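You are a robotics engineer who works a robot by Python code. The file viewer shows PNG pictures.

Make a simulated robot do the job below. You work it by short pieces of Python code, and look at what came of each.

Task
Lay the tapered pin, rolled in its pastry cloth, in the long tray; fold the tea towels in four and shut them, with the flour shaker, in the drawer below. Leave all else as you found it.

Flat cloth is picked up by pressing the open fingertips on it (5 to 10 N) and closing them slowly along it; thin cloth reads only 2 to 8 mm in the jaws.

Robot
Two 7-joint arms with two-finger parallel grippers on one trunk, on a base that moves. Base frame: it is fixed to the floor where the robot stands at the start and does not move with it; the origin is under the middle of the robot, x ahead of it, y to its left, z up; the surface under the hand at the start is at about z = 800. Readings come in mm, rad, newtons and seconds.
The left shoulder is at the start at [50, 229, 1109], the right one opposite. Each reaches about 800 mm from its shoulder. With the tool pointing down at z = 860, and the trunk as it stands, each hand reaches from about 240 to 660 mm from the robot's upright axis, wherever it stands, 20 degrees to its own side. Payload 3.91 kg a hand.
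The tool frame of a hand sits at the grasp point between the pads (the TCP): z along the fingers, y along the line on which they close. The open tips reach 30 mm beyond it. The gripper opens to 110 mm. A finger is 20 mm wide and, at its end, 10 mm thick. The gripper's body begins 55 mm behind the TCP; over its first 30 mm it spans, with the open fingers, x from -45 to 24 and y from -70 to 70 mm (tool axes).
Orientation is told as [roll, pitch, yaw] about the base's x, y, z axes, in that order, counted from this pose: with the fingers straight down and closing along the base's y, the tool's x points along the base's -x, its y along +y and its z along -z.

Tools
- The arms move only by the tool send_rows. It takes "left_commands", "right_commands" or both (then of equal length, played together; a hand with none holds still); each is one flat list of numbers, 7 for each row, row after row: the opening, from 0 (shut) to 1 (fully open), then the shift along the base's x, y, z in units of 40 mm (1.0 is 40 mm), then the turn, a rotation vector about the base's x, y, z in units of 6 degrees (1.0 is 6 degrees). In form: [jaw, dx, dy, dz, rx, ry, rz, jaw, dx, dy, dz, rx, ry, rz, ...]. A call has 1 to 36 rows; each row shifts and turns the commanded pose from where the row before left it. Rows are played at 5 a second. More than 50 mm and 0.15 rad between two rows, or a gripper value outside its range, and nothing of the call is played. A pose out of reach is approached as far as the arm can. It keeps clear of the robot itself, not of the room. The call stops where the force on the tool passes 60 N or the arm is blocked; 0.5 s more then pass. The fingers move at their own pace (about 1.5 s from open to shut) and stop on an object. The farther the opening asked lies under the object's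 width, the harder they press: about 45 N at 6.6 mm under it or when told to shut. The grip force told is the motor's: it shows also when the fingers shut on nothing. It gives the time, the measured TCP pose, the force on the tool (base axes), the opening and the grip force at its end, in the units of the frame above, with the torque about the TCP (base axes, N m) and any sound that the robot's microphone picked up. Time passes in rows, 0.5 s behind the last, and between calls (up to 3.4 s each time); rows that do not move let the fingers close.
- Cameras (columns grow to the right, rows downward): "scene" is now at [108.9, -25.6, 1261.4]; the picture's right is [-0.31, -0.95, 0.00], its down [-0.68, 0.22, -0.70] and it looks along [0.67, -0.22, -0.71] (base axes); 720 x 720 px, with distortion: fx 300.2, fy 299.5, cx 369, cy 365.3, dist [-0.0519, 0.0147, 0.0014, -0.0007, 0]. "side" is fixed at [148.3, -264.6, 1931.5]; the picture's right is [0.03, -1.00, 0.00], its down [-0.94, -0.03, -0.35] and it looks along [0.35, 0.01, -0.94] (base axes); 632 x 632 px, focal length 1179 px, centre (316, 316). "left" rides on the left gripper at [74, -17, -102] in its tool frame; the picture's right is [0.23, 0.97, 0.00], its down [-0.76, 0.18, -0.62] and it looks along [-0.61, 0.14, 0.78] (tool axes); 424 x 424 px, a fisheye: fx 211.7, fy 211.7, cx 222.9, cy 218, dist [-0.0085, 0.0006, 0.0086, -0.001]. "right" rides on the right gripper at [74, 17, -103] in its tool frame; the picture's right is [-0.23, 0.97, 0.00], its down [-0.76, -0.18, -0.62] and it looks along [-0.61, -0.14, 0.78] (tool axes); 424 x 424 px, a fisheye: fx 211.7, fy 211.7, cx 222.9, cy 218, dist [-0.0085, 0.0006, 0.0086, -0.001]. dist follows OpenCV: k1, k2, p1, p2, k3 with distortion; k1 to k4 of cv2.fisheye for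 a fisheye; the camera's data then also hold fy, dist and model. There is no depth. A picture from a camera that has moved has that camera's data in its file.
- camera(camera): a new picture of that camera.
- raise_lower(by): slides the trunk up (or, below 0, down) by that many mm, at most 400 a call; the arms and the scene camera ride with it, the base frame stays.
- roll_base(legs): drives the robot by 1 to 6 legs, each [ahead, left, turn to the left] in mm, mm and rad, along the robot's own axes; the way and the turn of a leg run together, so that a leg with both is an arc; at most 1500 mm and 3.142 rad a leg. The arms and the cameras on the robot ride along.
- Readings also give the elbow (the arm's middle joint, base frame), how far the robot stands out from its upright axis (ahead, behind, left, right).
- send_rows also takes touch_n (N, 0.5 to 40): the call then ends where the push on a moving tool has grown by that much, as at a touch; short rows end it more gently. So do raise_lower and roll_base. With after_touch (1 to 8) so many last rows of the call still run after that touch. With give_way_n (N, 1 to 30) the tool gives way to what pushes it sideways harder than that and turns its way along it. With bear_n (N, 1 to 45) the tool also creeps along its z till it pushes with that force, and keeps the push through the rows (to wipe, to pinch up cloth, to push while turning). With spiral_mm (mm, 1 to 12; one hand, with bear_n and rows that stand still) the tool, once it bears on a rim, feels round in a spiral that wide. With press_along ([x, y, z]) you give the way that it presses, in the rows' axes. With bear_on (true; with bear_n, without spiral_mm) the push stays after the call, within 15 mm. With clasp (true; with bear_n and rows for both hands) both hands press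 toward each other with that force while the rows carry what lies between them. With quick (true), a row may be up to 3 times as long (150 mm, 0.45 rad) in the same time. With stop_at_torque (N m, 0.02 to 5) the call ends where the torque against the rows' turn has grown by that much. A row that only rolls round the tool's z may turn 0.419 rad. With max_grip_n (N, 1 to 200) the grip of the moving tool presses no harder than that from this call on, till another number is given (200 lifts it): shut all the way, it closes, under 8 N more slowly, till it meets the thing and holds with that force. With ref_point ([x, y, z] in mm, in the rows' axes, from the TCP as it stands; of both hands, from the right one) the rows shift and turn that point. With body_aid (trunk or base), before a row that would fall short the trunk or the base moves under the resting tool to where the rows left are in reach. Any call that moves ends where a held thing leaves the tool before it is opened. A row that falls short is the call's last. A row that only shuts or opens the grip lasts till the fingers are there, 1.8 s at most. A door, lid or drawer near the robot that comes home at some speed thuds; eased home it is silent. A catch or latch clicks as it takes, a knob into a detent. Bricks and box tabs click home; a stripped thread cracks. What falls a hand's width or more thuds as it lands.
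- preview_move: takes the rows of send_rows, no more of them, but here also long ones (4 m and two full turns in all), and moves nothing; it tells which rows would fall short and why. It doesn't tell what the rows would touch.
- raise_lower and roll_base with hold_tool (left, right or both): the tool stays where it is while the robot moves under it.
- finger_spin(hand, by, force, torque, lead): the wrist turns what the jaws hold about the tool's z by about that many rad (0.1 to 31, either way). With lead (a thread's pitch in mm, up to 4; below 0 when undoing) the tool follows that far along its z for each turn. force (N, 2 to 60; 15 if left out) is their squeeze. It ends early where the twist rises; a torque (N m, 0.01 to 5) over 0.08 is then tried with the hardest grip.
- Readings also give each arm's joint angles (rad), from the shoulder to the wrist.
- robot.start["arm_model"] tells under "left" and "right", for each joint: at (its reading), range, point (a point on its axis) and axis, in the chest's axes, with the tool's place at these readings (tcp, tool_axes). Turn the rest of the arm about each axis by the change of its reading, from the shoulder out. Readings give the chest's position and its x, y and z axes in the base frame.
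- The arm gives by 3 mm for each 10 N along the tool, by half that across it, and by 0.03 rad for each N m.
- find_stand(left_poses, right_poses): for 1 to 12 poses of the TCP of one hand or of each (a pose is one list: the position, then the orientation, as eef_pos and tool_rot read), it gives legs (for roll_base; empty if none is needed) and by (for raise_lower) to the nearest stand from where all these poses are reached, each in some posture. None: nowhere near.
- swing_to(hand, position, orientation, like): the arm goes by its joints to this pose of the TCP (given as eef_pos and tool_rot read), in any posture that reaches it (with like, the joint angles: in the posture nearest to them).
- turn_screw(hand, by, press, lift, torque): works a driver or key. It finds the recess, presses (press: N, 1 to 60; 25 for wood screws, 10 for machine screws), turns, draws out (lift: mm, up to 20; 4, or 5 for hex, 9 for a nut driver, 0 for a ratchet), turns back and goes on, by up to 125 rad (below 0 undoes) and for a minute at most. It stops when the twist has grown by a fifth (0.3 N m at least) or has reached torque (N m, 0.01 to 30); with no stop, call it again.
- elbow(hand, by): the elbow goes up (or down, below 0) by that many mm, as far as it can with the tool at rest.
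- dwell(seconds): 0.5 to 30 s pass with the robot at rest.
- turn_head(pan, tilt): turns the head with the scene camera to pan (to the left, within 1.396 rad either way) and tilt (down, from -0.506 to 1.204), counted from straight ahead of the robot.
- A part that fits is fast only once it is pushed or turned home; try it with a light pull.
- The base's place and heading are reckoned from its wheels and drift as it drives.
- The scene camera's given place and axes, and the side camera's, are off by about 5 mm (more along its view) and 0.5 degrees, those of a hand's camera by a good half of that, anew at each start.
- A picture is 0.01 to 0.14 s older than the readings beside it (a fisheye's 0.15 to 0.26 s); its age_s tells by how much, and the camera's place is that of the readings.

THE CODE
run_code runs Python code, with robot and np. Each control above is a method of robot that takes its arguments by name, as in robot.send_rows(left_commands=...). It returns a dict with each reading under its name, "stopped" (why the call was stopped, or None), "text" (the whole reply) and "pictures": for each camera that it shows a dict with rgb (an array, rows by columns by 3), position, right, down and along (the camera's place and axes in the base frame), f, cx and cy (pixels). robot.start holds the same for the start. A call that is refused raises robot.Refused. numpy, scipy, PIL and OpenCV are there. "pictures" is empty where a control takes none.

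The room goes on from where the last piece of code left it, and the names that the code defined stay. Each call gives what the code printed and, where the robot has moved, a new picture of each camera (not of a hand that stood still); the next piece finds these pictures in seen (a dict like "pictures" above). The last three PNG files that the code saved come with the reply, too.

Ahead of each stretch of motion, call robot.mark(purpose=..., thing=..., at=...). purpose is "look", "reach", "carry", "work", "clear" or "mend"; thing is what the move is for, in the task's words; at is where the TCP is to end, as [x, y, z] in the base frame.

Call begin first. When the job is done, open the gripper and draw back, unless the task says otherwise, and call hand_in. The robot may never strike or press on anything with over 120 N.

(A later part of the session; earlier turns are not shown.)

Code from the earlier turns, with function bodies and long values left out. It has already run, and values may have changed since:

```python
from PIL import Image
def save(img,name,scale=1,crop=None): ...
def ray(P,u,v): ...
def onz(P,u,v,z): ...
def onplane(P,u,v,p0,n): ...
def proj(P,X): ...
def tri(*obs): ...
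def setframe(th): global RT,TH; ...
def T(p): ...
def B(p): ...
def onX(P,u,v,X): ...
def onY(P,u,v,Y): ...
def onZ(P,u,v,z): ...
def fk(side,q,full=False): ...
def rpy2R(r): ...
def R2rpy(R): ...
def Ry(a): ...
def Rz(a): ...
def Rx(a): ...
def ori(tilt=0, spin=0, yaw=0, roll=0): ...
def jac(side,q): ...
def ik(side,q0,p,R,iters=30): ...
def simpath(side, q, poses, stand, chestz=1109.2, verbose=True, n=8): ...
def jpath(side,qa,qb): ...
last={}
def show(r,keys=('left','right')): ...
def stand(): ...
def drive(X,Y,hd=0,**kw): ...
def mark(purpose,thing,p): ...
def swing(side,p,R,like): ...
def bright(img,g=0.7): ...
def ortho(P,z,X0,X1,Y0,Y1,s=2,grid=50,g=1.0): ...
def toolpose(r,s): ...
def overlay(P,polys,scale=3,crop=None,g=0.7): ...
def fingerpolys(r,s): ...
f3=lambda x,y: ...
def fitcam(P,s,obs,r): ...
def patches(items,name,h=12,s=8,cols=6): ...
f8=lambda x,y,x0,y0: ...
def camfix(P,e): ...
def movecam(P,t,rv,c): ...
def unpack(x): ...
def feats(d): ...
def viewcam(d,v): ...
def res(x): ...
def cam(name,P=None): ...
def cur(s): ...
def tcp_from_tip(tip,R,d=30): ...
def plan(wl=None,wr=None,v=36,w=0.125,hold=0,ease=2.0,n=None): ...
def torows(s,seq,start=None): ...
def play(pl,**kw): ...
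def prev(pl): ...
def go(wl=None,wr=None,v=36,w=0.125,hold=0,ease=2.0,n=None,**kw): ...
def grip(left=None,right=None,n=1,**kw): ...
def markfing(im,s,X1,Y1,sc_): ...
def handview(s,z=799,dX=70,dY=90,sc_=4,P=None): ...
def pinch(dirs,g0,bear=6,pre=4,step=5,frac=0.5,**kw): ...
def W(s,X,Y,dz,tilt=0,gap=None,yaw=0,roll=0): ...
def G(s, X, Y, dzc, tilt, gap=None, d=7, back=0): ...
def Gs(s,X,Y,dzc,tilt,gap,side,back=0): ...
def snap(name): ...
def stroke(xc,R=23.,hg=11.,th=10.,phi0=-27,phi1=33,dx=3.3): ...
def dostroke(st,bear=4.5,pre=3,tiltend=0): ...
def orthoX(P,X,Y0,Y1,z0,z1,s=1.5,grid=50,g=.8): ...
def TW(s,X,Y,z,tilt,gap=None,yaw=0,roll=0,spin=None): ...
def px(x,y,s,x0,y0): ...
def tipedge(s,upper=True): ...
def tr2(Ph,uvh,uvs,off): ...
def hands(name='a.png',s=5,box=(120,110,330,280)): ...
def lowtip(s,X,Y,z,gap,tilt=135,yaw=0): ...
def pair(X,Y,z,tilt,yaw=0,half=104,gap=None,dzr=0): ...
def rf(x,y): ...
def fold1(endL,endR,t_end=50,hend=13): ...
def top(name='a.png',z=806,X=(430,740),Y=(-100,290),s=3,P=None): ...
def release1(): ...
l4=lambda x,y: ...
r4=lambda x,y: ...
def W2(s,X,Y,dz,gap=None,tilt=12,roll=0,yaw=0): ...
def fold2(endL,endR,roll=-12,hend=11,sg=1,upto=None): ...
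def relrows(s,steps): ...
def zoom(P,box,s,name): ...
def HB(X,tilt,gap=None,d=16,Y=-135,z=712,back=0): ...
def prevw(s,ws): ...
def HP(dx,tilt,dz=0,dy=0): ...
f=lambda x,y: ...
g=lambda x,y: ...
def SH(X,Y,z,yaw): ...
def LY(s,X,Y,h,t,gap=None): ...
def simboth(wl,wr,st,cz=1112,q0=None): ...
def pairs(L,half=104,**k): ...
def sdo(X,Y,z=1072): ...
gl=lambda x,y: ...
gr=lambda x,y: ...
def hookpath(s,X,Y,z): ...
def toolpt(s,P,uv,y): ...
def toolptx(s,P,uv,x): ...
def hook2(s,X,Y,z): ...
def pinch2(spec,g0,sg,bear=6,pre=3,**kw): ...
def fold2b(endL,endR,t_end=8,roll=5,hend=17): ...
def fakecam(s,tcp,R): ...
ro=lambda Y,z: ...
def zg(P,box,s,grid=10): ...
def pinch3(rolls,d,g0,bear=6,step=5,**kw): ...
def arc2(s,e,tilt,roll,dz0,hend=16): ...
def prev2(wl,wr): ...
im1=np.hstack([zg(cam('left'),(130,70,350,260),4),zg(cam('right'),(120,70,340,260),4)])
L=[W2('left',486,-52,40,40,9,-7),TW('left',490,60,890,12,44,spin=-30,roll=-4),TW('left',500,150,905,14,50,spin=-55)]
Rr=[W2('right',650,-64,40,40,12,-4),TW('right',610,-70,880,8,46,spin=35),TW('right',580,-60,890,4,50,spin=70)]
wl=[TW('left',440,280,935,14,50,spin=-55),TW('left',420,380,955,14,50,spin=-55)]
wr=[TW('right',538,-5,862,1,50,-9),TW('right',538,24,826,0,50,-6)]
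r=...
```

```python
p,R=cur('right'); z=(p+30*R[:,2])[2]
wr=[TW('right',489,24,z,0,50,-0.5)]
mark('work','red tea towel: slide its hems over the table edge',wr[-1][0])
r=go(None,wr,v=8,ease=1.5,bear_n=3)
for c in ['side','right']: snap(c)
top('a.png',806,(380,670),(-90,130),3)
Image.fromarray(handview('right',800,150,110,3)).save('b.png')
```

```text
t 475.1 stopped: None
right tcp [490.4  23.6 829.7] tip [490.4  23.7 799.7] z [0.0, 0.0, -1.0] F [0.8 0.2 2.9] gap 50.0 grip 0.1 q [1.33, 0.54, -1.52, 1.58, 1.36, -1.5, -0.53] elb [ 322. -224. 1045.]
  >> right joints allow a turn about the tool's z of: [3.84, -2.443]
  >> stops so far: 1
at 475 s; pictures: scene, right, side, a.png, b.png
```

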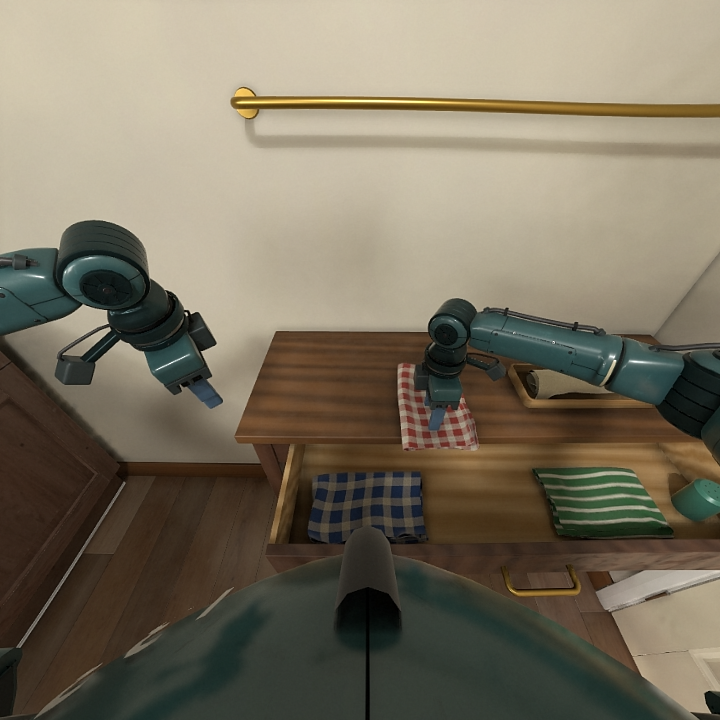

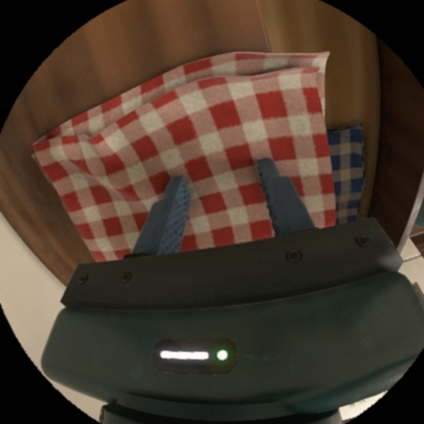

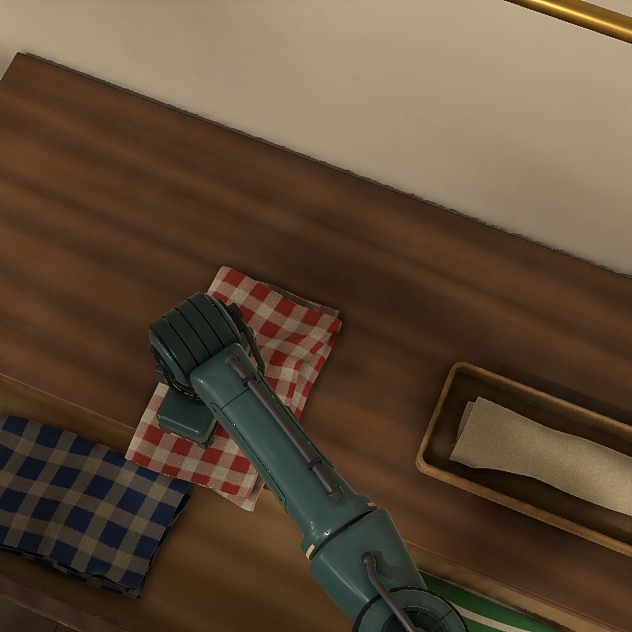

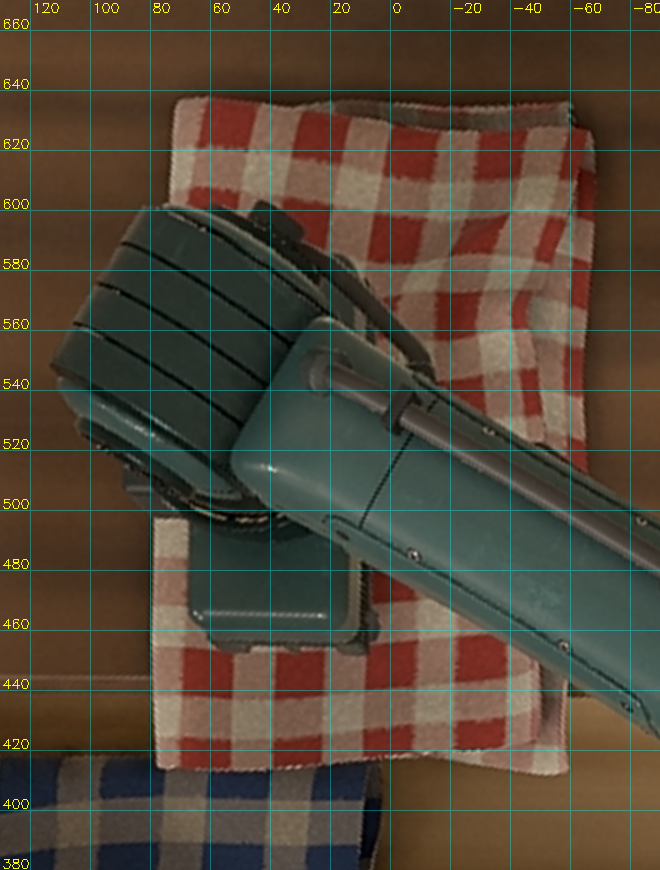

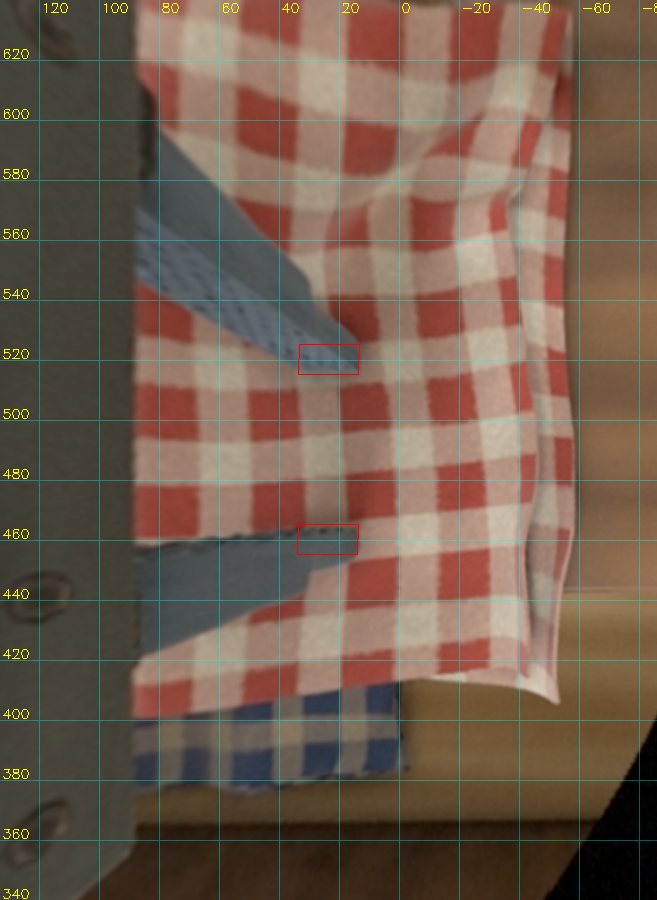

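```python
wr=[TW('right',488,23,826,3,50,0),TW('right',443,20,848,26,50,0),TW('right',396,18,826,54,50,0),TW('right',403,18,793,66,50,0)]
prevw('right',wr+[TW('right',436,18,792,66,50,0)])
mark('reach','red tea towel: its overhanging hems',TW('right',436,18,792,66,50,0)[0])
r=go(None,wr,v=20,w=0.1,ease=2.5)
for c in ['side','right']: snap(c)
Image.fromarray(zg(cam('right'),(130,60,310,260),5)).save('a.png')
```

```text
every row is in reach
t 478.5 stopped: None
right tcp [374.8  18.8 804. ] tip [402.2  18.6 791.9] z [0.91, -0.01, -0.4] F [-0.4  0.2  0.2] gap 50.0 grip 0.1 q [1.04, 0.66, -2.06, 2.28, -0.4, -1.72, 0.36] elb [ 270. -259.  974.]
  >> right joints allow a turn about the tool's z of: [3.665, -3.84]
  >> stops so far: 1
at 479 s; pictures: scene, right, side, a.png
```

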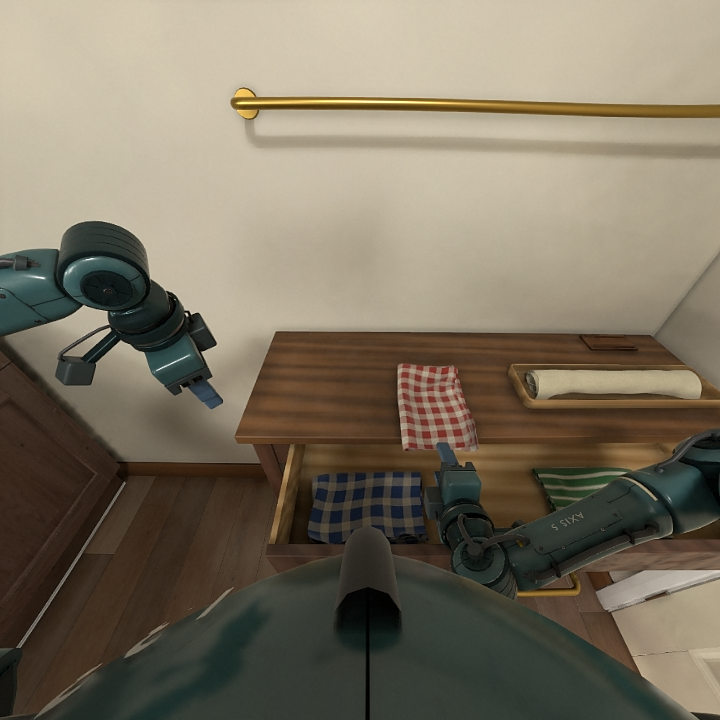

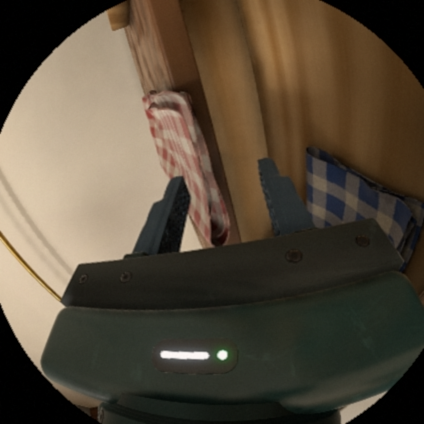

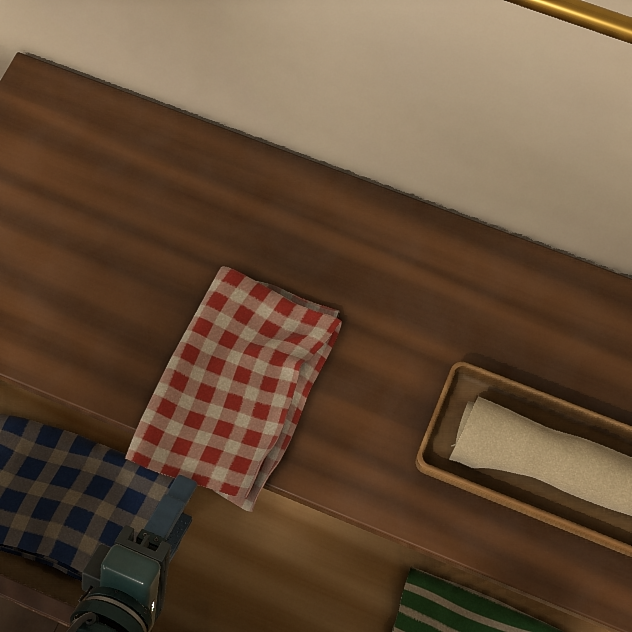

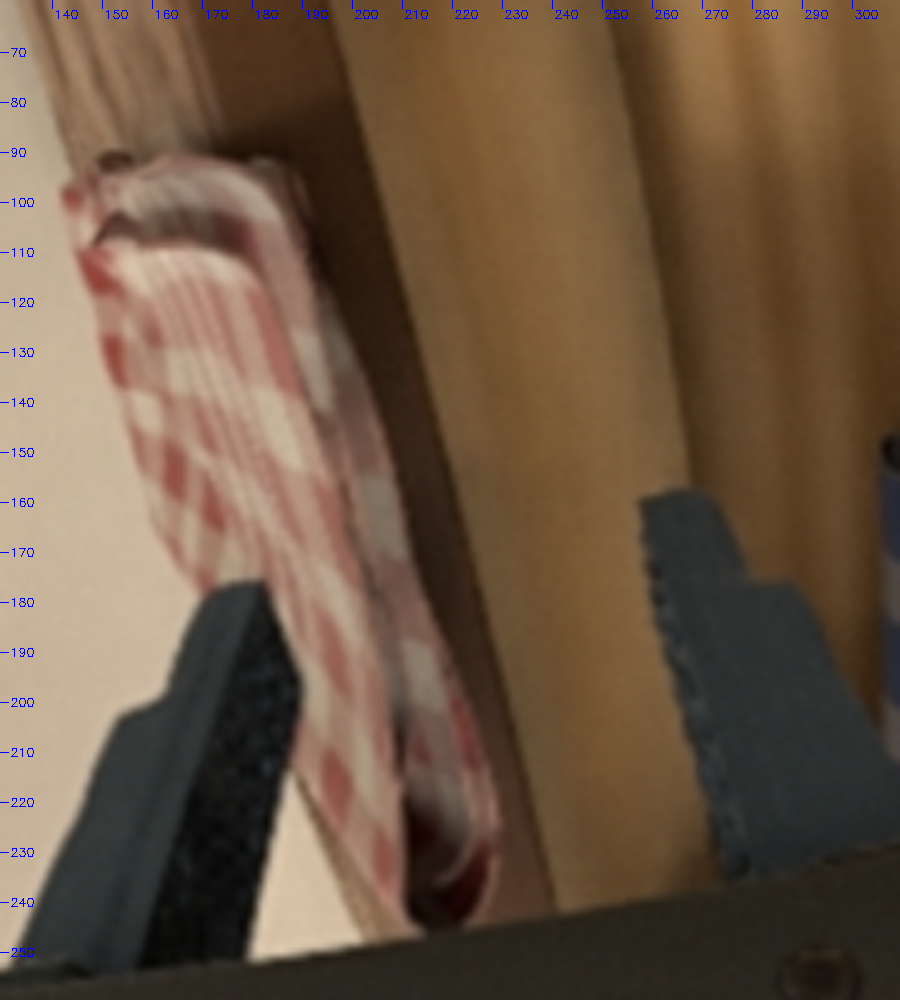

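```python
P=cam('right'); print(onX(P,203,180,413).round(1),onX(P,213,180,414).round(1),onX(P,199,195,440).round(1))
r=go(None,[TW('right',435,18,795,66,52,0)],v=9,ease=1.2,touch_n=4)
r=show(robot.send_rows(right_commands=relrows('right',[(40,(0,0,2)),(30,(0,0,2)),(20,(0,0,2)),(12,(0,0,1)),(0,(0,0,1)),(0,(0,0,0)),(0,(0,0,0)),(0,(0,0,0))]),max_grip_n=30),('right',))
for c in ['side','right']: snap(c)
Image.fromarray(zg(cam('right'),(130,60,310,260),5)).save('a.png')
top('b.png',806,(380,670),(-90,130),3)
```

```text
[413.   18.9 802.8] [414.   22.6 795.2] [440.   44.5 805.2]
t 480.5 stopped: None
right tcp [408.5  17.6 807.2] tip [435.9  17.7 795. ] z [0.91, 0.0, -0.41] F [-0.4  0.5 -0.5] gap 52.9 grip 0.1 q [1.09, 0.68, -2.01, 2.22, -0.33, -1.61, 0.35] elb [ 273. -263.  986.]
  >> right joints allow a turn about the tool's z of: [3.84, -3.84]
  >> stops so far: 1
t 482.5 stopped: None
right tcp [409.3  17.7 817.2] tip [436.8  17.8 805.2] z [0.92, 0.0, -0.4] F [ 0.4 -0.   5.2] gap 4.4 grip 34.7 q [1.1, 0.69, -2.0, 2.24, -0.33, -1.62, 0.33] elb [ 273. -265.  990.]
  >> right joints allow a turn about the tool's z of: [3.84, -3.84]
  >> stops so far: 1
at 482 s; pictures: scene, right, side, a.png, b.png
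```

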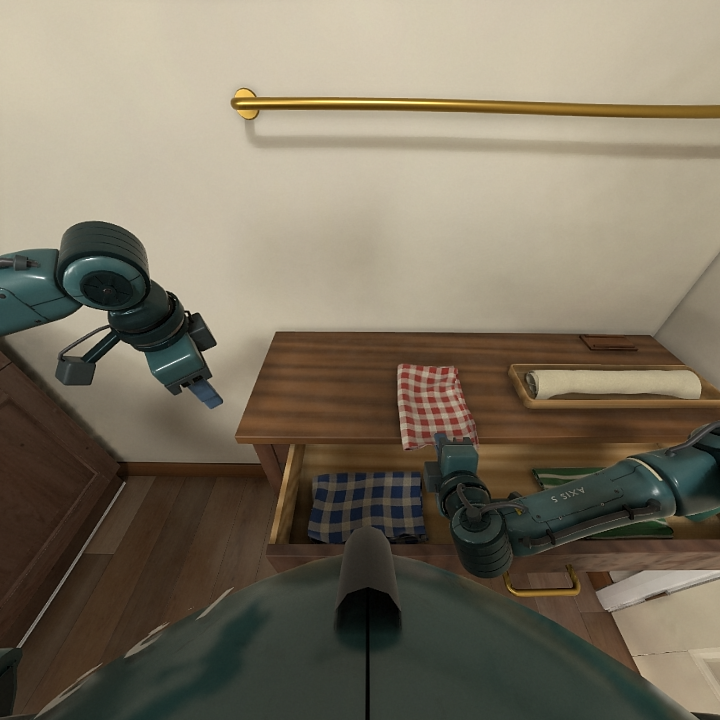

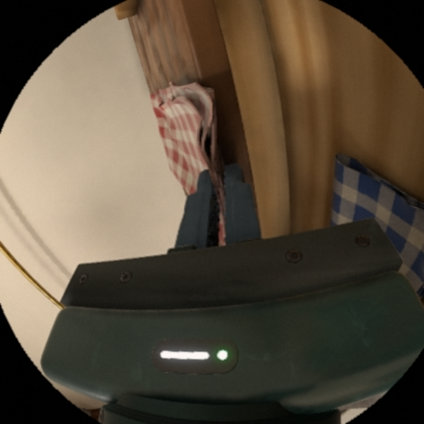

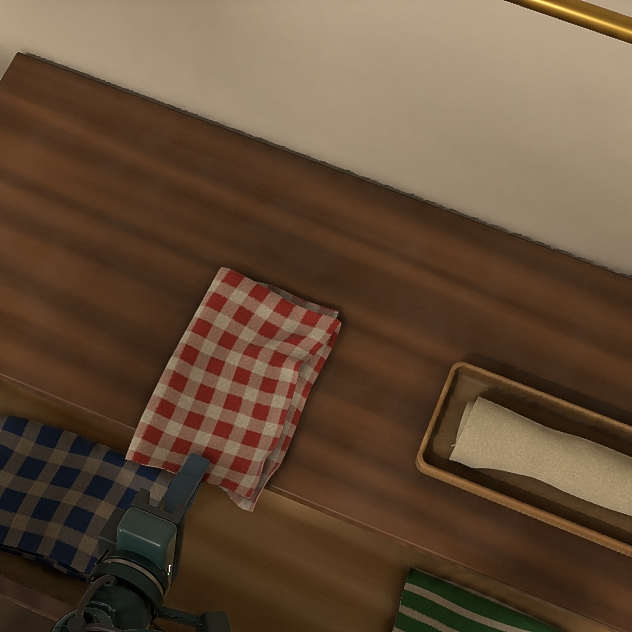

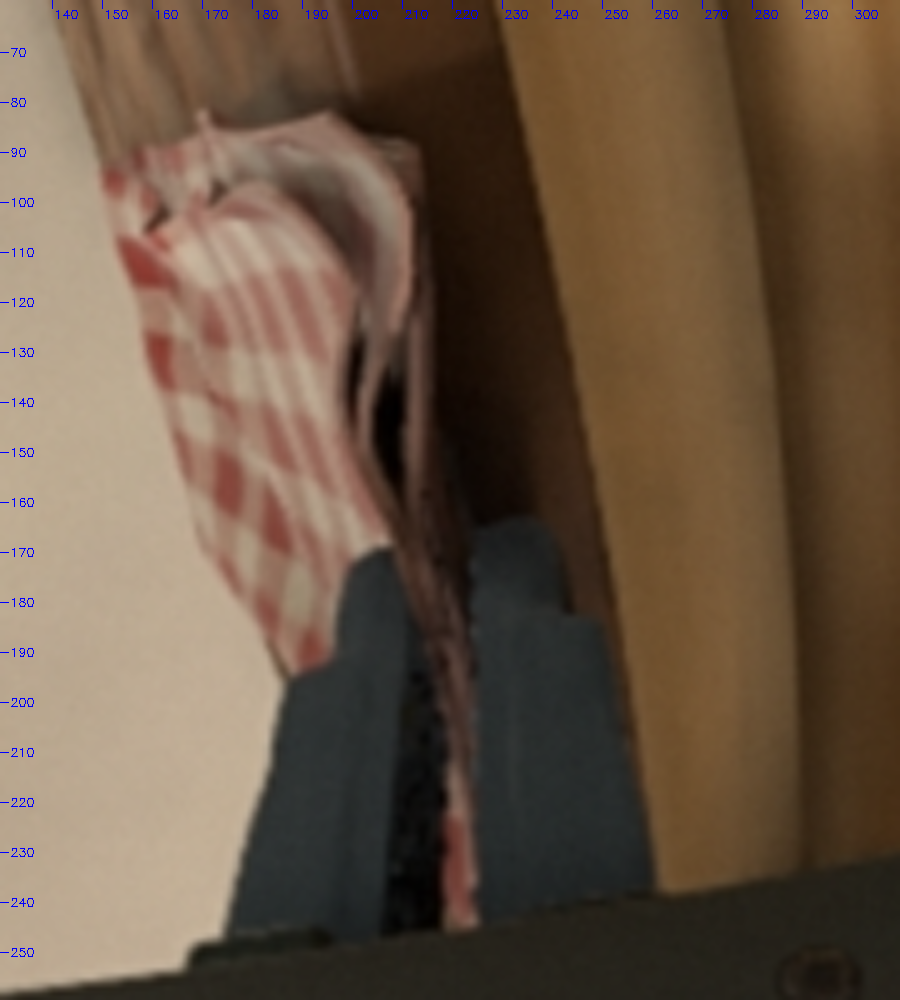

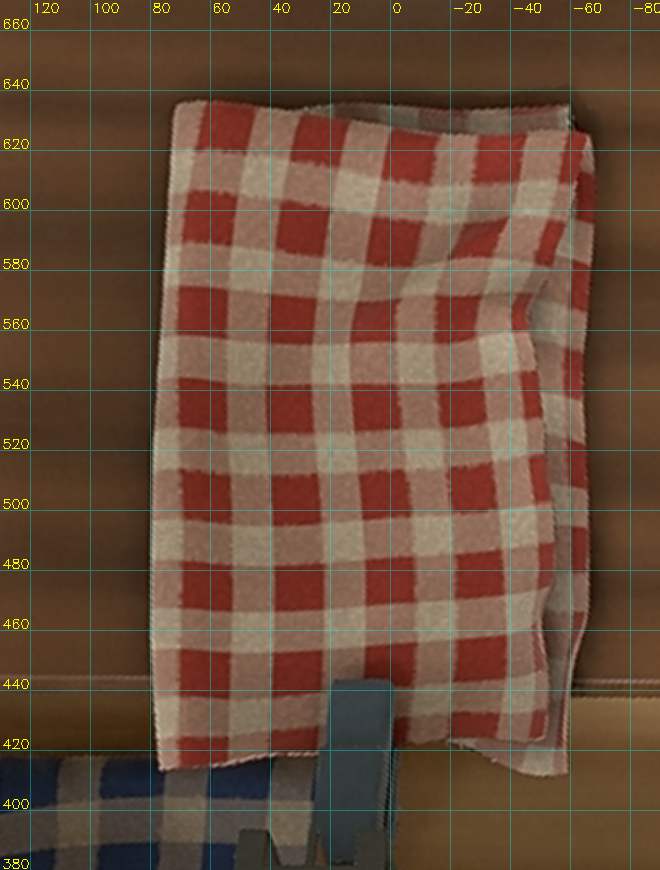

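```python
Sd=cam('side'); S=cam('scene'); P=cam('right')
print('side: green end',onZ(Sd,411,568,690).round(),onZ(Sd,393,631,690).round(),' blue end',onZ(Sd,193,484,692).round(),onZ(Sd,141,598,692).round())
print('right cam blue end',onZ(P,337,155,686).round(),onZ(P,332,222,686).round())
Yf=-198
wr=[TW('right',436,18,834,58),TW('right',452,18,880,44),TW('right',470,18,930,30),TW('right',484,14,1012,10),TW('right',435,-40,1030,7,yaw=-35),TW('right',378,-130,1018,6,yaw=-75),TW('right',361,-186,975,6,yaw=-90),TW('right',360,Yf,905,6,yaw=-90)]
lay=[LY('right',X,Yf+dy,h,t) for X,dy,h,t in((360,6,203,6),(360,30,180,10),(360,84,130,20),(361,136,86,30),(363,160,66,34),(367,176,48,36),(372,188,25,38),(374,195,12,38),(374,235,36,38))]
prevw('right',wr+lay)
o=simpath('right',np.array(last['right_joint angles']),[(p,R) for p,R,g in wr+lay],stand(),1112)
```

```text
side: green end [ 439. -222.  690.] [ 372. -227.  690.]  blue end [434.  25. 692.] [305.  26. 692.]
right cam blue end [435.  36. 686.] [434. 122. 686.]
every row is in reach
[411.  18. 850.] q [1.15, 0.74, -1.84, 2.34, -0.04, -1.6, 0.2] err 0.0 jump 0.04 elbow [ 272. -276. 1009.] wrist [249.  18. 951.]
[431.  18. 902.] q [1.33, 0.76, -1.62, 2.33, 0.53, -1.55, 0.03] err 0.0 jump 0.07 elbow [ 283. -282. 1054.] wrist [ 299.   18. 1038.]
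[455.  18. 956.] q [1.5, 0.73, -1.46, 2.15, 1.04, -1.57, -0.17] err 0.0 jump 0.07 elbow [ 296. -275. 1097.] wrist [ 360.   18. 1121.]
[ 479.   14. 1042.] q [1.71, 0.62, -1.38, 1.75, 1.57, -1.74, -0.44] err 0.0 jump 0.08 elbow [ 314. -245. 1153.] wrist [ 446.   14. 1229.]
[ 432.  -38. 1060.] q [1.86, 0.78, -1.49, 1.89, 1.74, -1.8, 0.17] err 0.0 jump 0.08 elbow [ 278. -285. 1181.] wrist [ 413.  -25. 1248.]
[ 377. -127. 1048.] q [1.99, 1.09, -1.62, 2.07, 1.82, -1.82, 0.74] err 0.0 jump 0.08 elbow [ 201. -348. 1176.] wrist [ 372. -108. 1237.]
[ 361. -183. 1005.] q [1.98, 1.29, -1.74, 2.13, 1.72, -1.78, 0.85] err 0.0 jump 0.03 elbow [ 152. -375. 1151.] wrist [ 361. -163. 1194.]
[ 360. -195.  935.] q [1.85, 1.34, -1.84, 2.16, 1.56, -1.62, 0.82] err 0.0 jump 0.02 elbow [ 141. -380. 1132.] wrist [ 360. -175. 1124.]
[ 360. -189.  915.] q [1.79, 1.33, -1.85, 2.17, 1.51, -1.57, 0.85] err 0.0 jump 0.01 elbow [ 146. -379. 1127.] wrist [ 360. -169. 1104.]
[ 360. -163.  892.] q [1.72, 1.21, -1.87, 2.2, 1.43, -1.56, 0.99] err 0.0 jump 0.02 elbow [ 180. -366. 1126.] wrist [ 360. -130. 1079.]
[ 360. -104.  840.] q [1.6, 0.88, -1.94, 2.15, 1.3, -1.61, 1.31] err 0.0 jump 0.04 elbow [ 265. -309. 1110.] wrist [ 360.  -39. 1019.]
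[361. -47. 794.] q [1.49, 0.54, -2.01, 1.97, 1.28, -1.69, 1.52] err 0.0 jump 0.04 elbow [ 327. -224. 1082.] wrist [361.  48. 959.]
[363. -21. 773.] q [1.46, 0.38, -2.05, 1.86, 1.3, -1.7, 1.57] err 0.0 jump 0.02 elbow [ 344. -181. 1070.] wrist [363.  85. 930.]
[367.  -4. 754.] q [1.43, 0.28, -2.09, 1.75, 1.31, -1.68, 1.58] err 0.0 jump 0.01 elbow [ 350. -152. 1060.] wrist [367. 107. 908.]
[372.   8. 731.] q [1.38, 0.2, -2.12, 1.63, 1.31, -1.67, 1.57] err 0.0 jump 0.02 elbow [ 352. -126. 1044.] wrist [372. 125. 880.]
[374.  15. 718.] q [1.35, 0.17, -2.13, 1.58, 1.3, -1.66, 1.56] err 0.0 jump 0.01 elbow [ 351. -116. 1035.] wrist [374. 132. 867.]
[374.  55. 742.] q [1.38, 0.07, -2.08, 1.53, 1.37, -1.71, 1.57] err 0.0 jump 0.01 elbow [ 355.  -86. 1044.] wrist [374. 172. 891.]
at 482 s; pictures: scene, side
```

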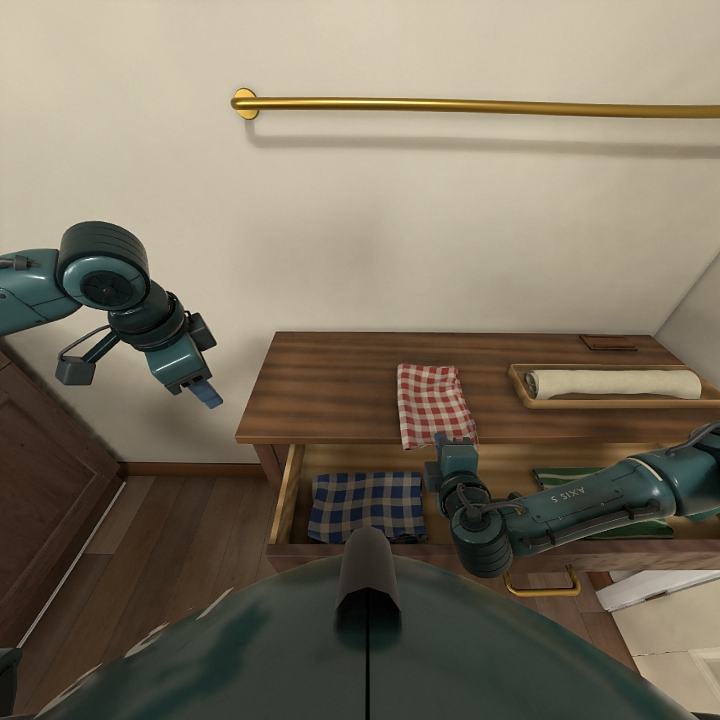

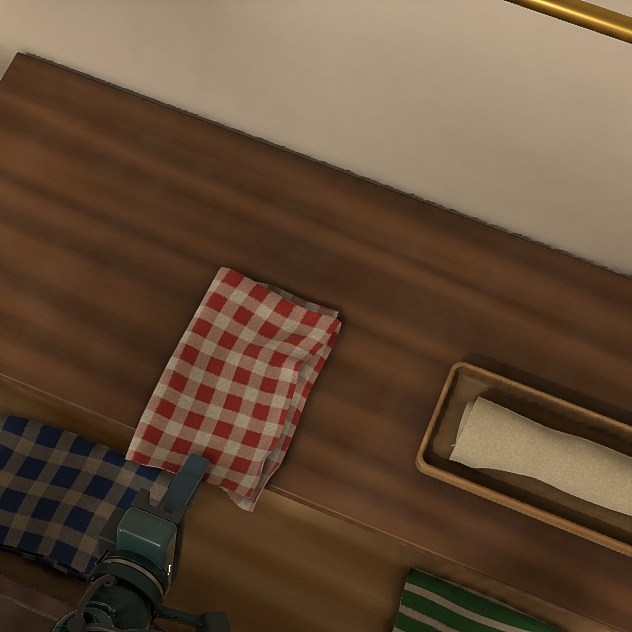

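```python
Yf=-210
wr[-2]=TW('right',361,-196,975,6,yaw=-90); wr[-1]=TW('right',360,Yf,905,6,yaw=-90)
mark('carry','red tea towel, folded, to the drawer',LY('right',374,Yf+197,12,38)[0])
r=go(None,wr[:2],v=16,w=0.09,ease=2)
for c in ['right','left','scene']: snap(c)
zoom(cam('right'),(100,40,360,280),4,'a.png')
zoom(cam('scene'),(360,330,520,470),6,'c.png')
```

```text
t 484.4 stopped: None
right tcp [429.6  17.8 899.7] tip [450.3  17.8 877.9] z [0.69, 0.0, -0.73] F [-0.5  0.   0. ] gap 4.4 grip 27.3 q [1.39, 0.76, -1.67, 2.34, 0.56, -1.54, 0.06] elb [ 287. -282. 1064.]
  >> right joints allow a turn about the tool's z of: [4.189, -3.84]
  >> stops so far: 1
at 485 s; pictures: scene, right, side, a.png, c.png
```

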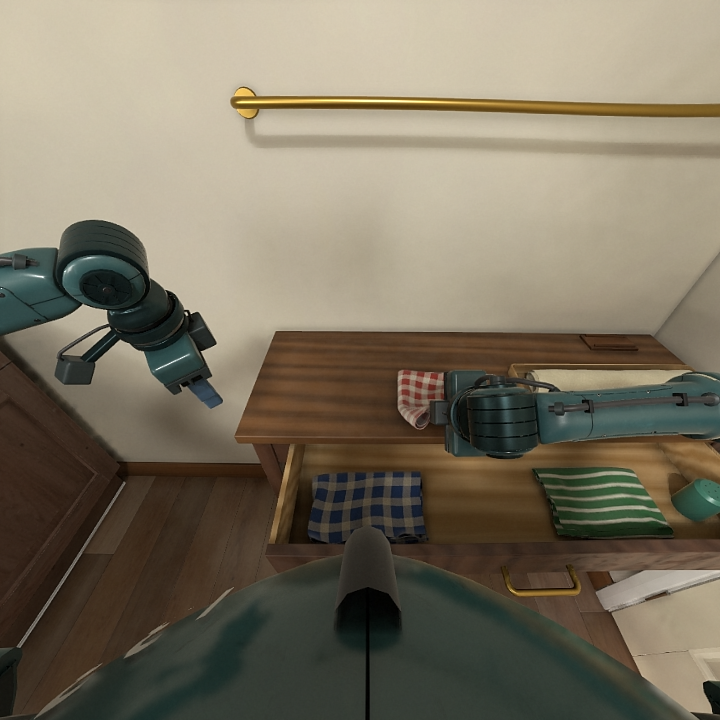

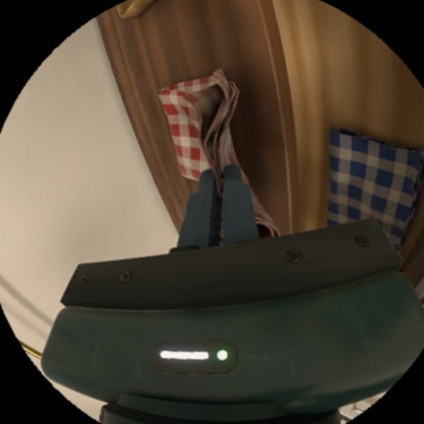

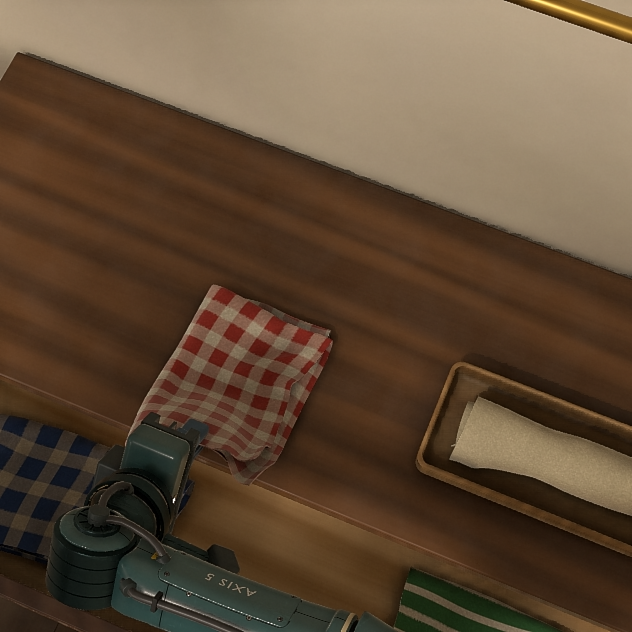

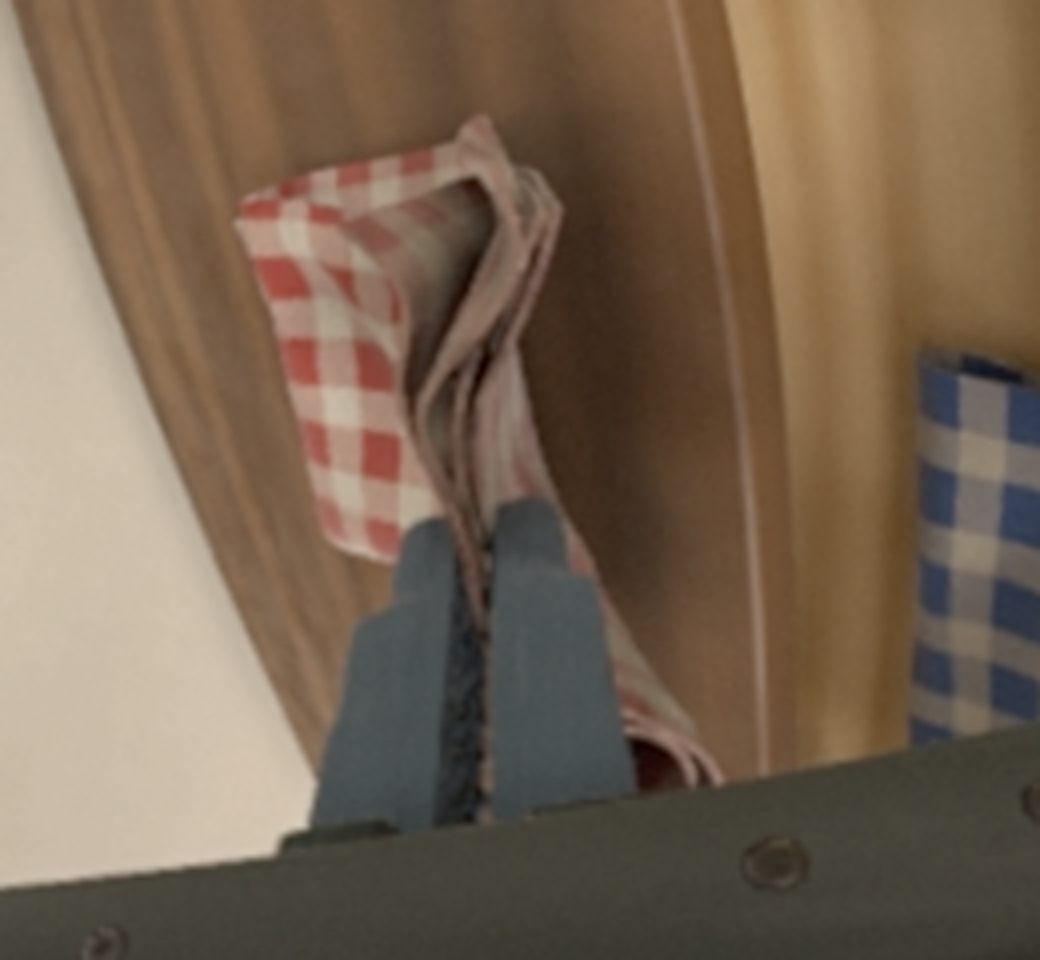

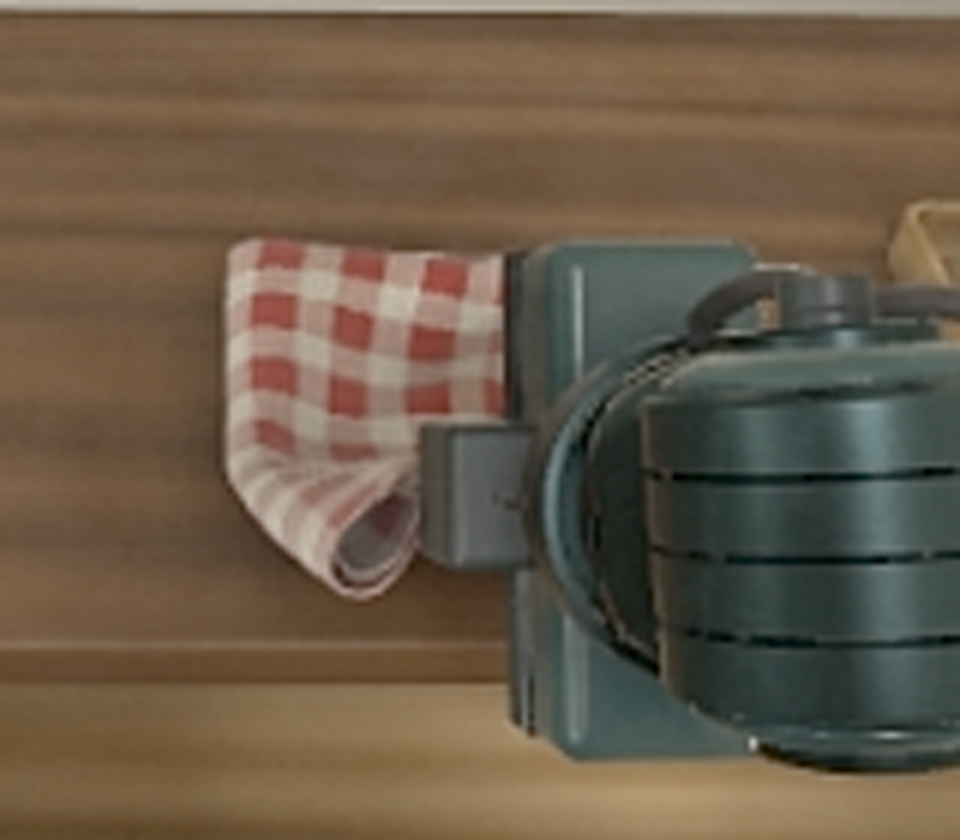

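```python
r=go(None,wr[2:],v=22,w=0.1,ease=3)
for c in ['right','left','scene']: snap(c)
zoom(cam('right'),(100,40,360,280),4,'a.png')
zoom(cam('scene'),(480,380,700,580),5,'c.png')
```

```text
t 491.6 stopped: None
right tcp [ 359.8 -206.5  935. ] tip [ 359.7 -209.7  905.2] z [-0.0, -0.11, -0.99] F [-0.4  0.2 -0.1] gap 4.4 grip 27.2 q [1.67, 1.38, -1.62, 2.15, 1.53, -1.67, 0.78] elb [ 133. -383. 1116.]
  >> right joints allow a turn about the tool's z of: [2.094, -3.665]
  >> stops so far: 1
at 492 s; pictures: scene, right, side, a.png, c.png
```

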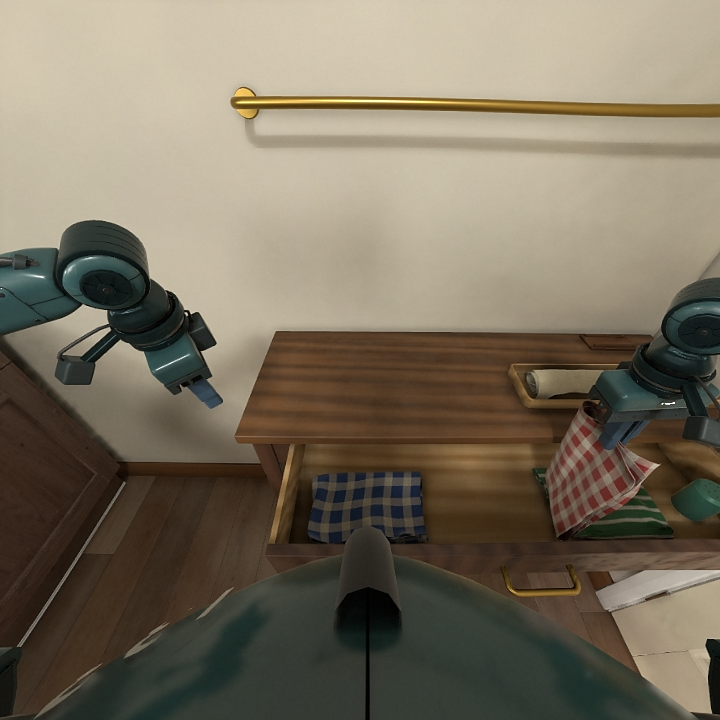

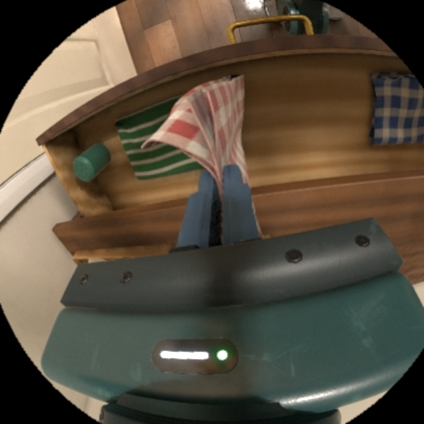

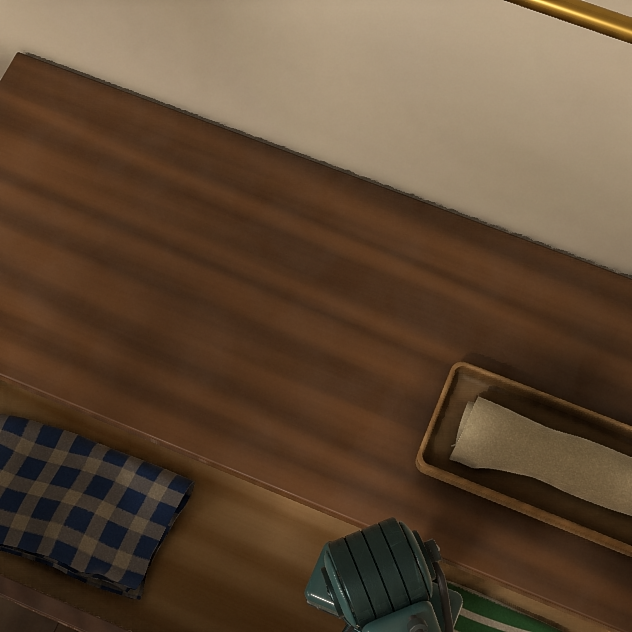

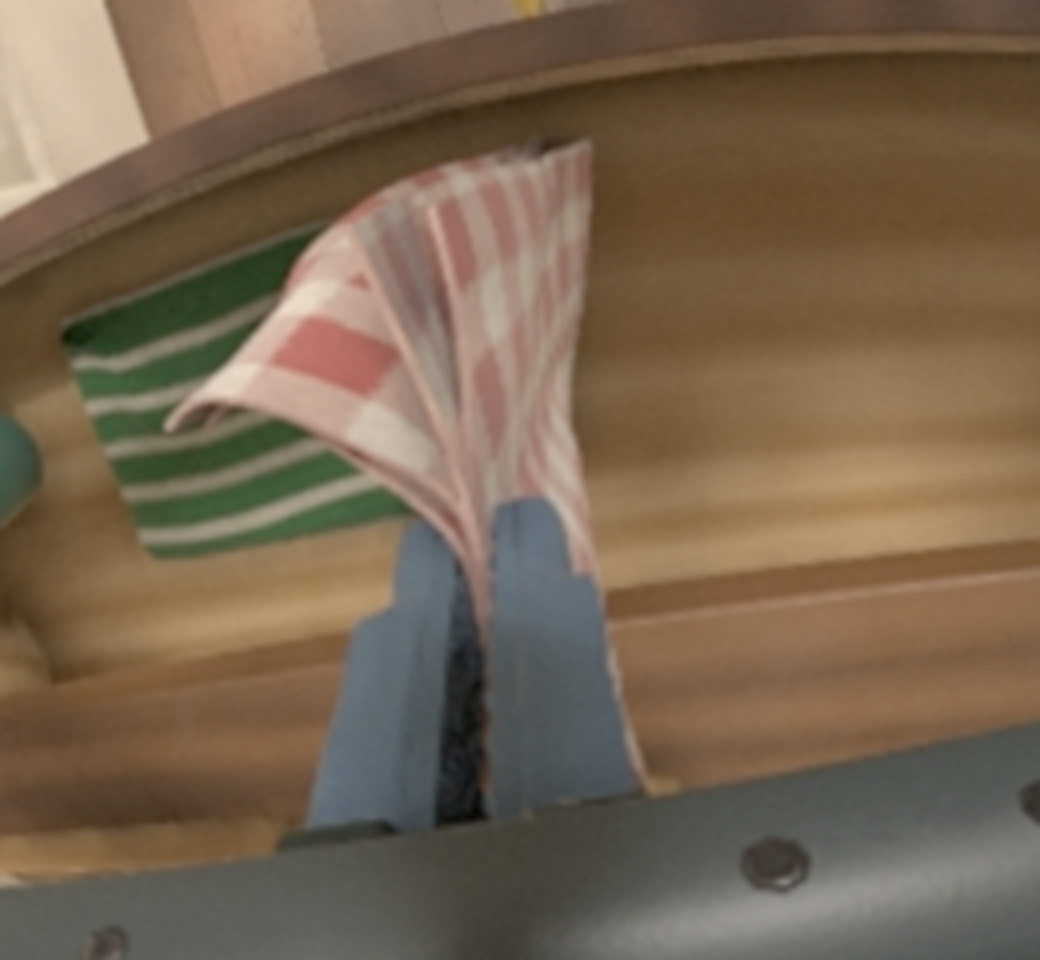

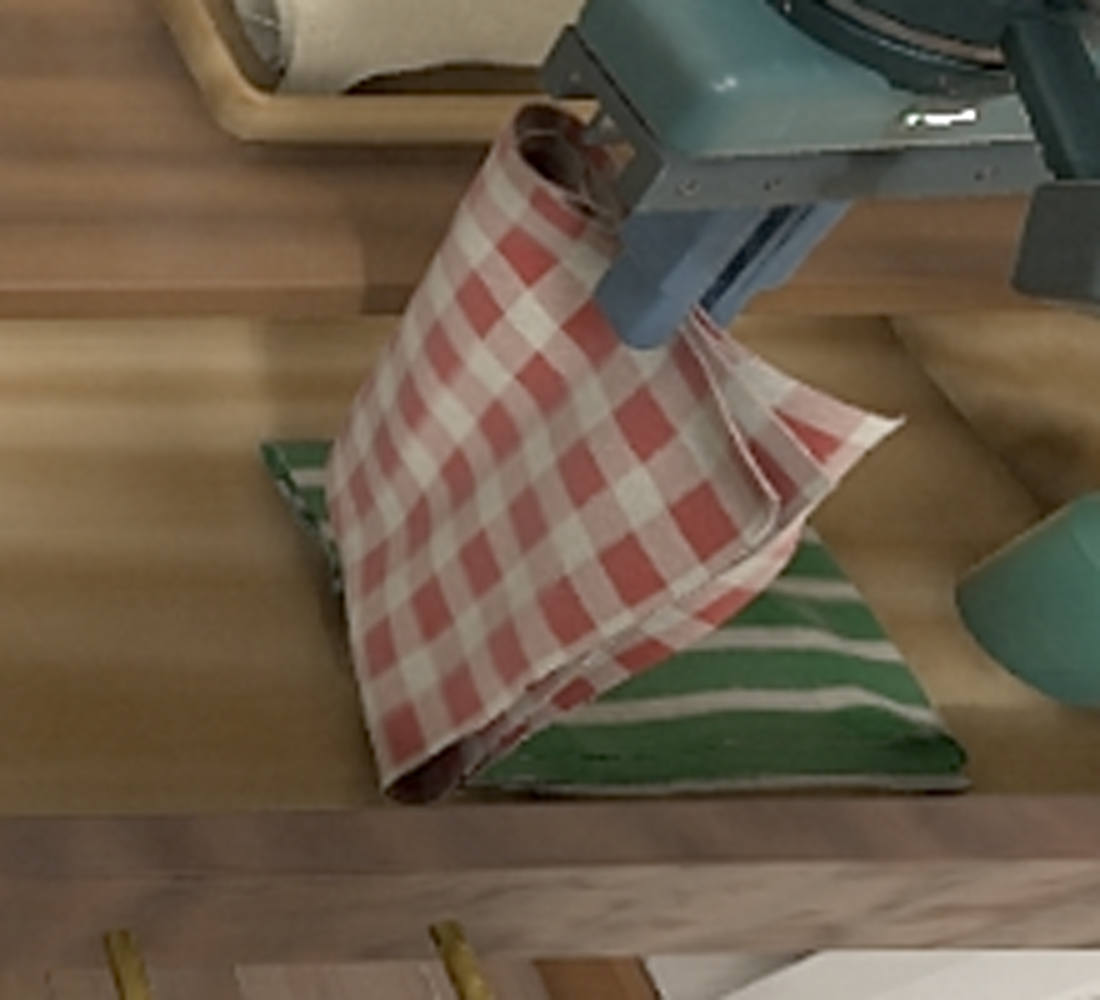

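```python
Yf=-205
lay=[LY('right',X,Yf+dy,h,t) for X,dy,h,t in((361,8,205,6),(362,32,180,10),(362,85,130,22),(363,136,86,36),(365,162,64,42))]
r=go(None,lay,v=15,w=0.08,ease=2)
for c in ['right','left','scene','side']: snap(c)
zoom(cam('right'),(100,40,360,280),4,'a.png')
zoom(cam('scene'),(400,420,620,570),5,'c.png')
```

```text
t 496.6 stopped: None
right tcp [365.5 -23.1 768.4] tip [365.6 -43.  746. ] z [0.0, -0.66, -0.75] F [-0.2  0.2  0.3] gap 4.4 grip 27.4 q [1.44, 0.3, -2.09, 1.78, 1.31, -1.79, 1.59] elb [ 350. -157. 1061.]
  >> right joints allow a turn about the tool's z of: [1.396, -4.538]
  >> stops so far: 1
at 497 s; pictures: scene, right, side, a.png, c.png
```

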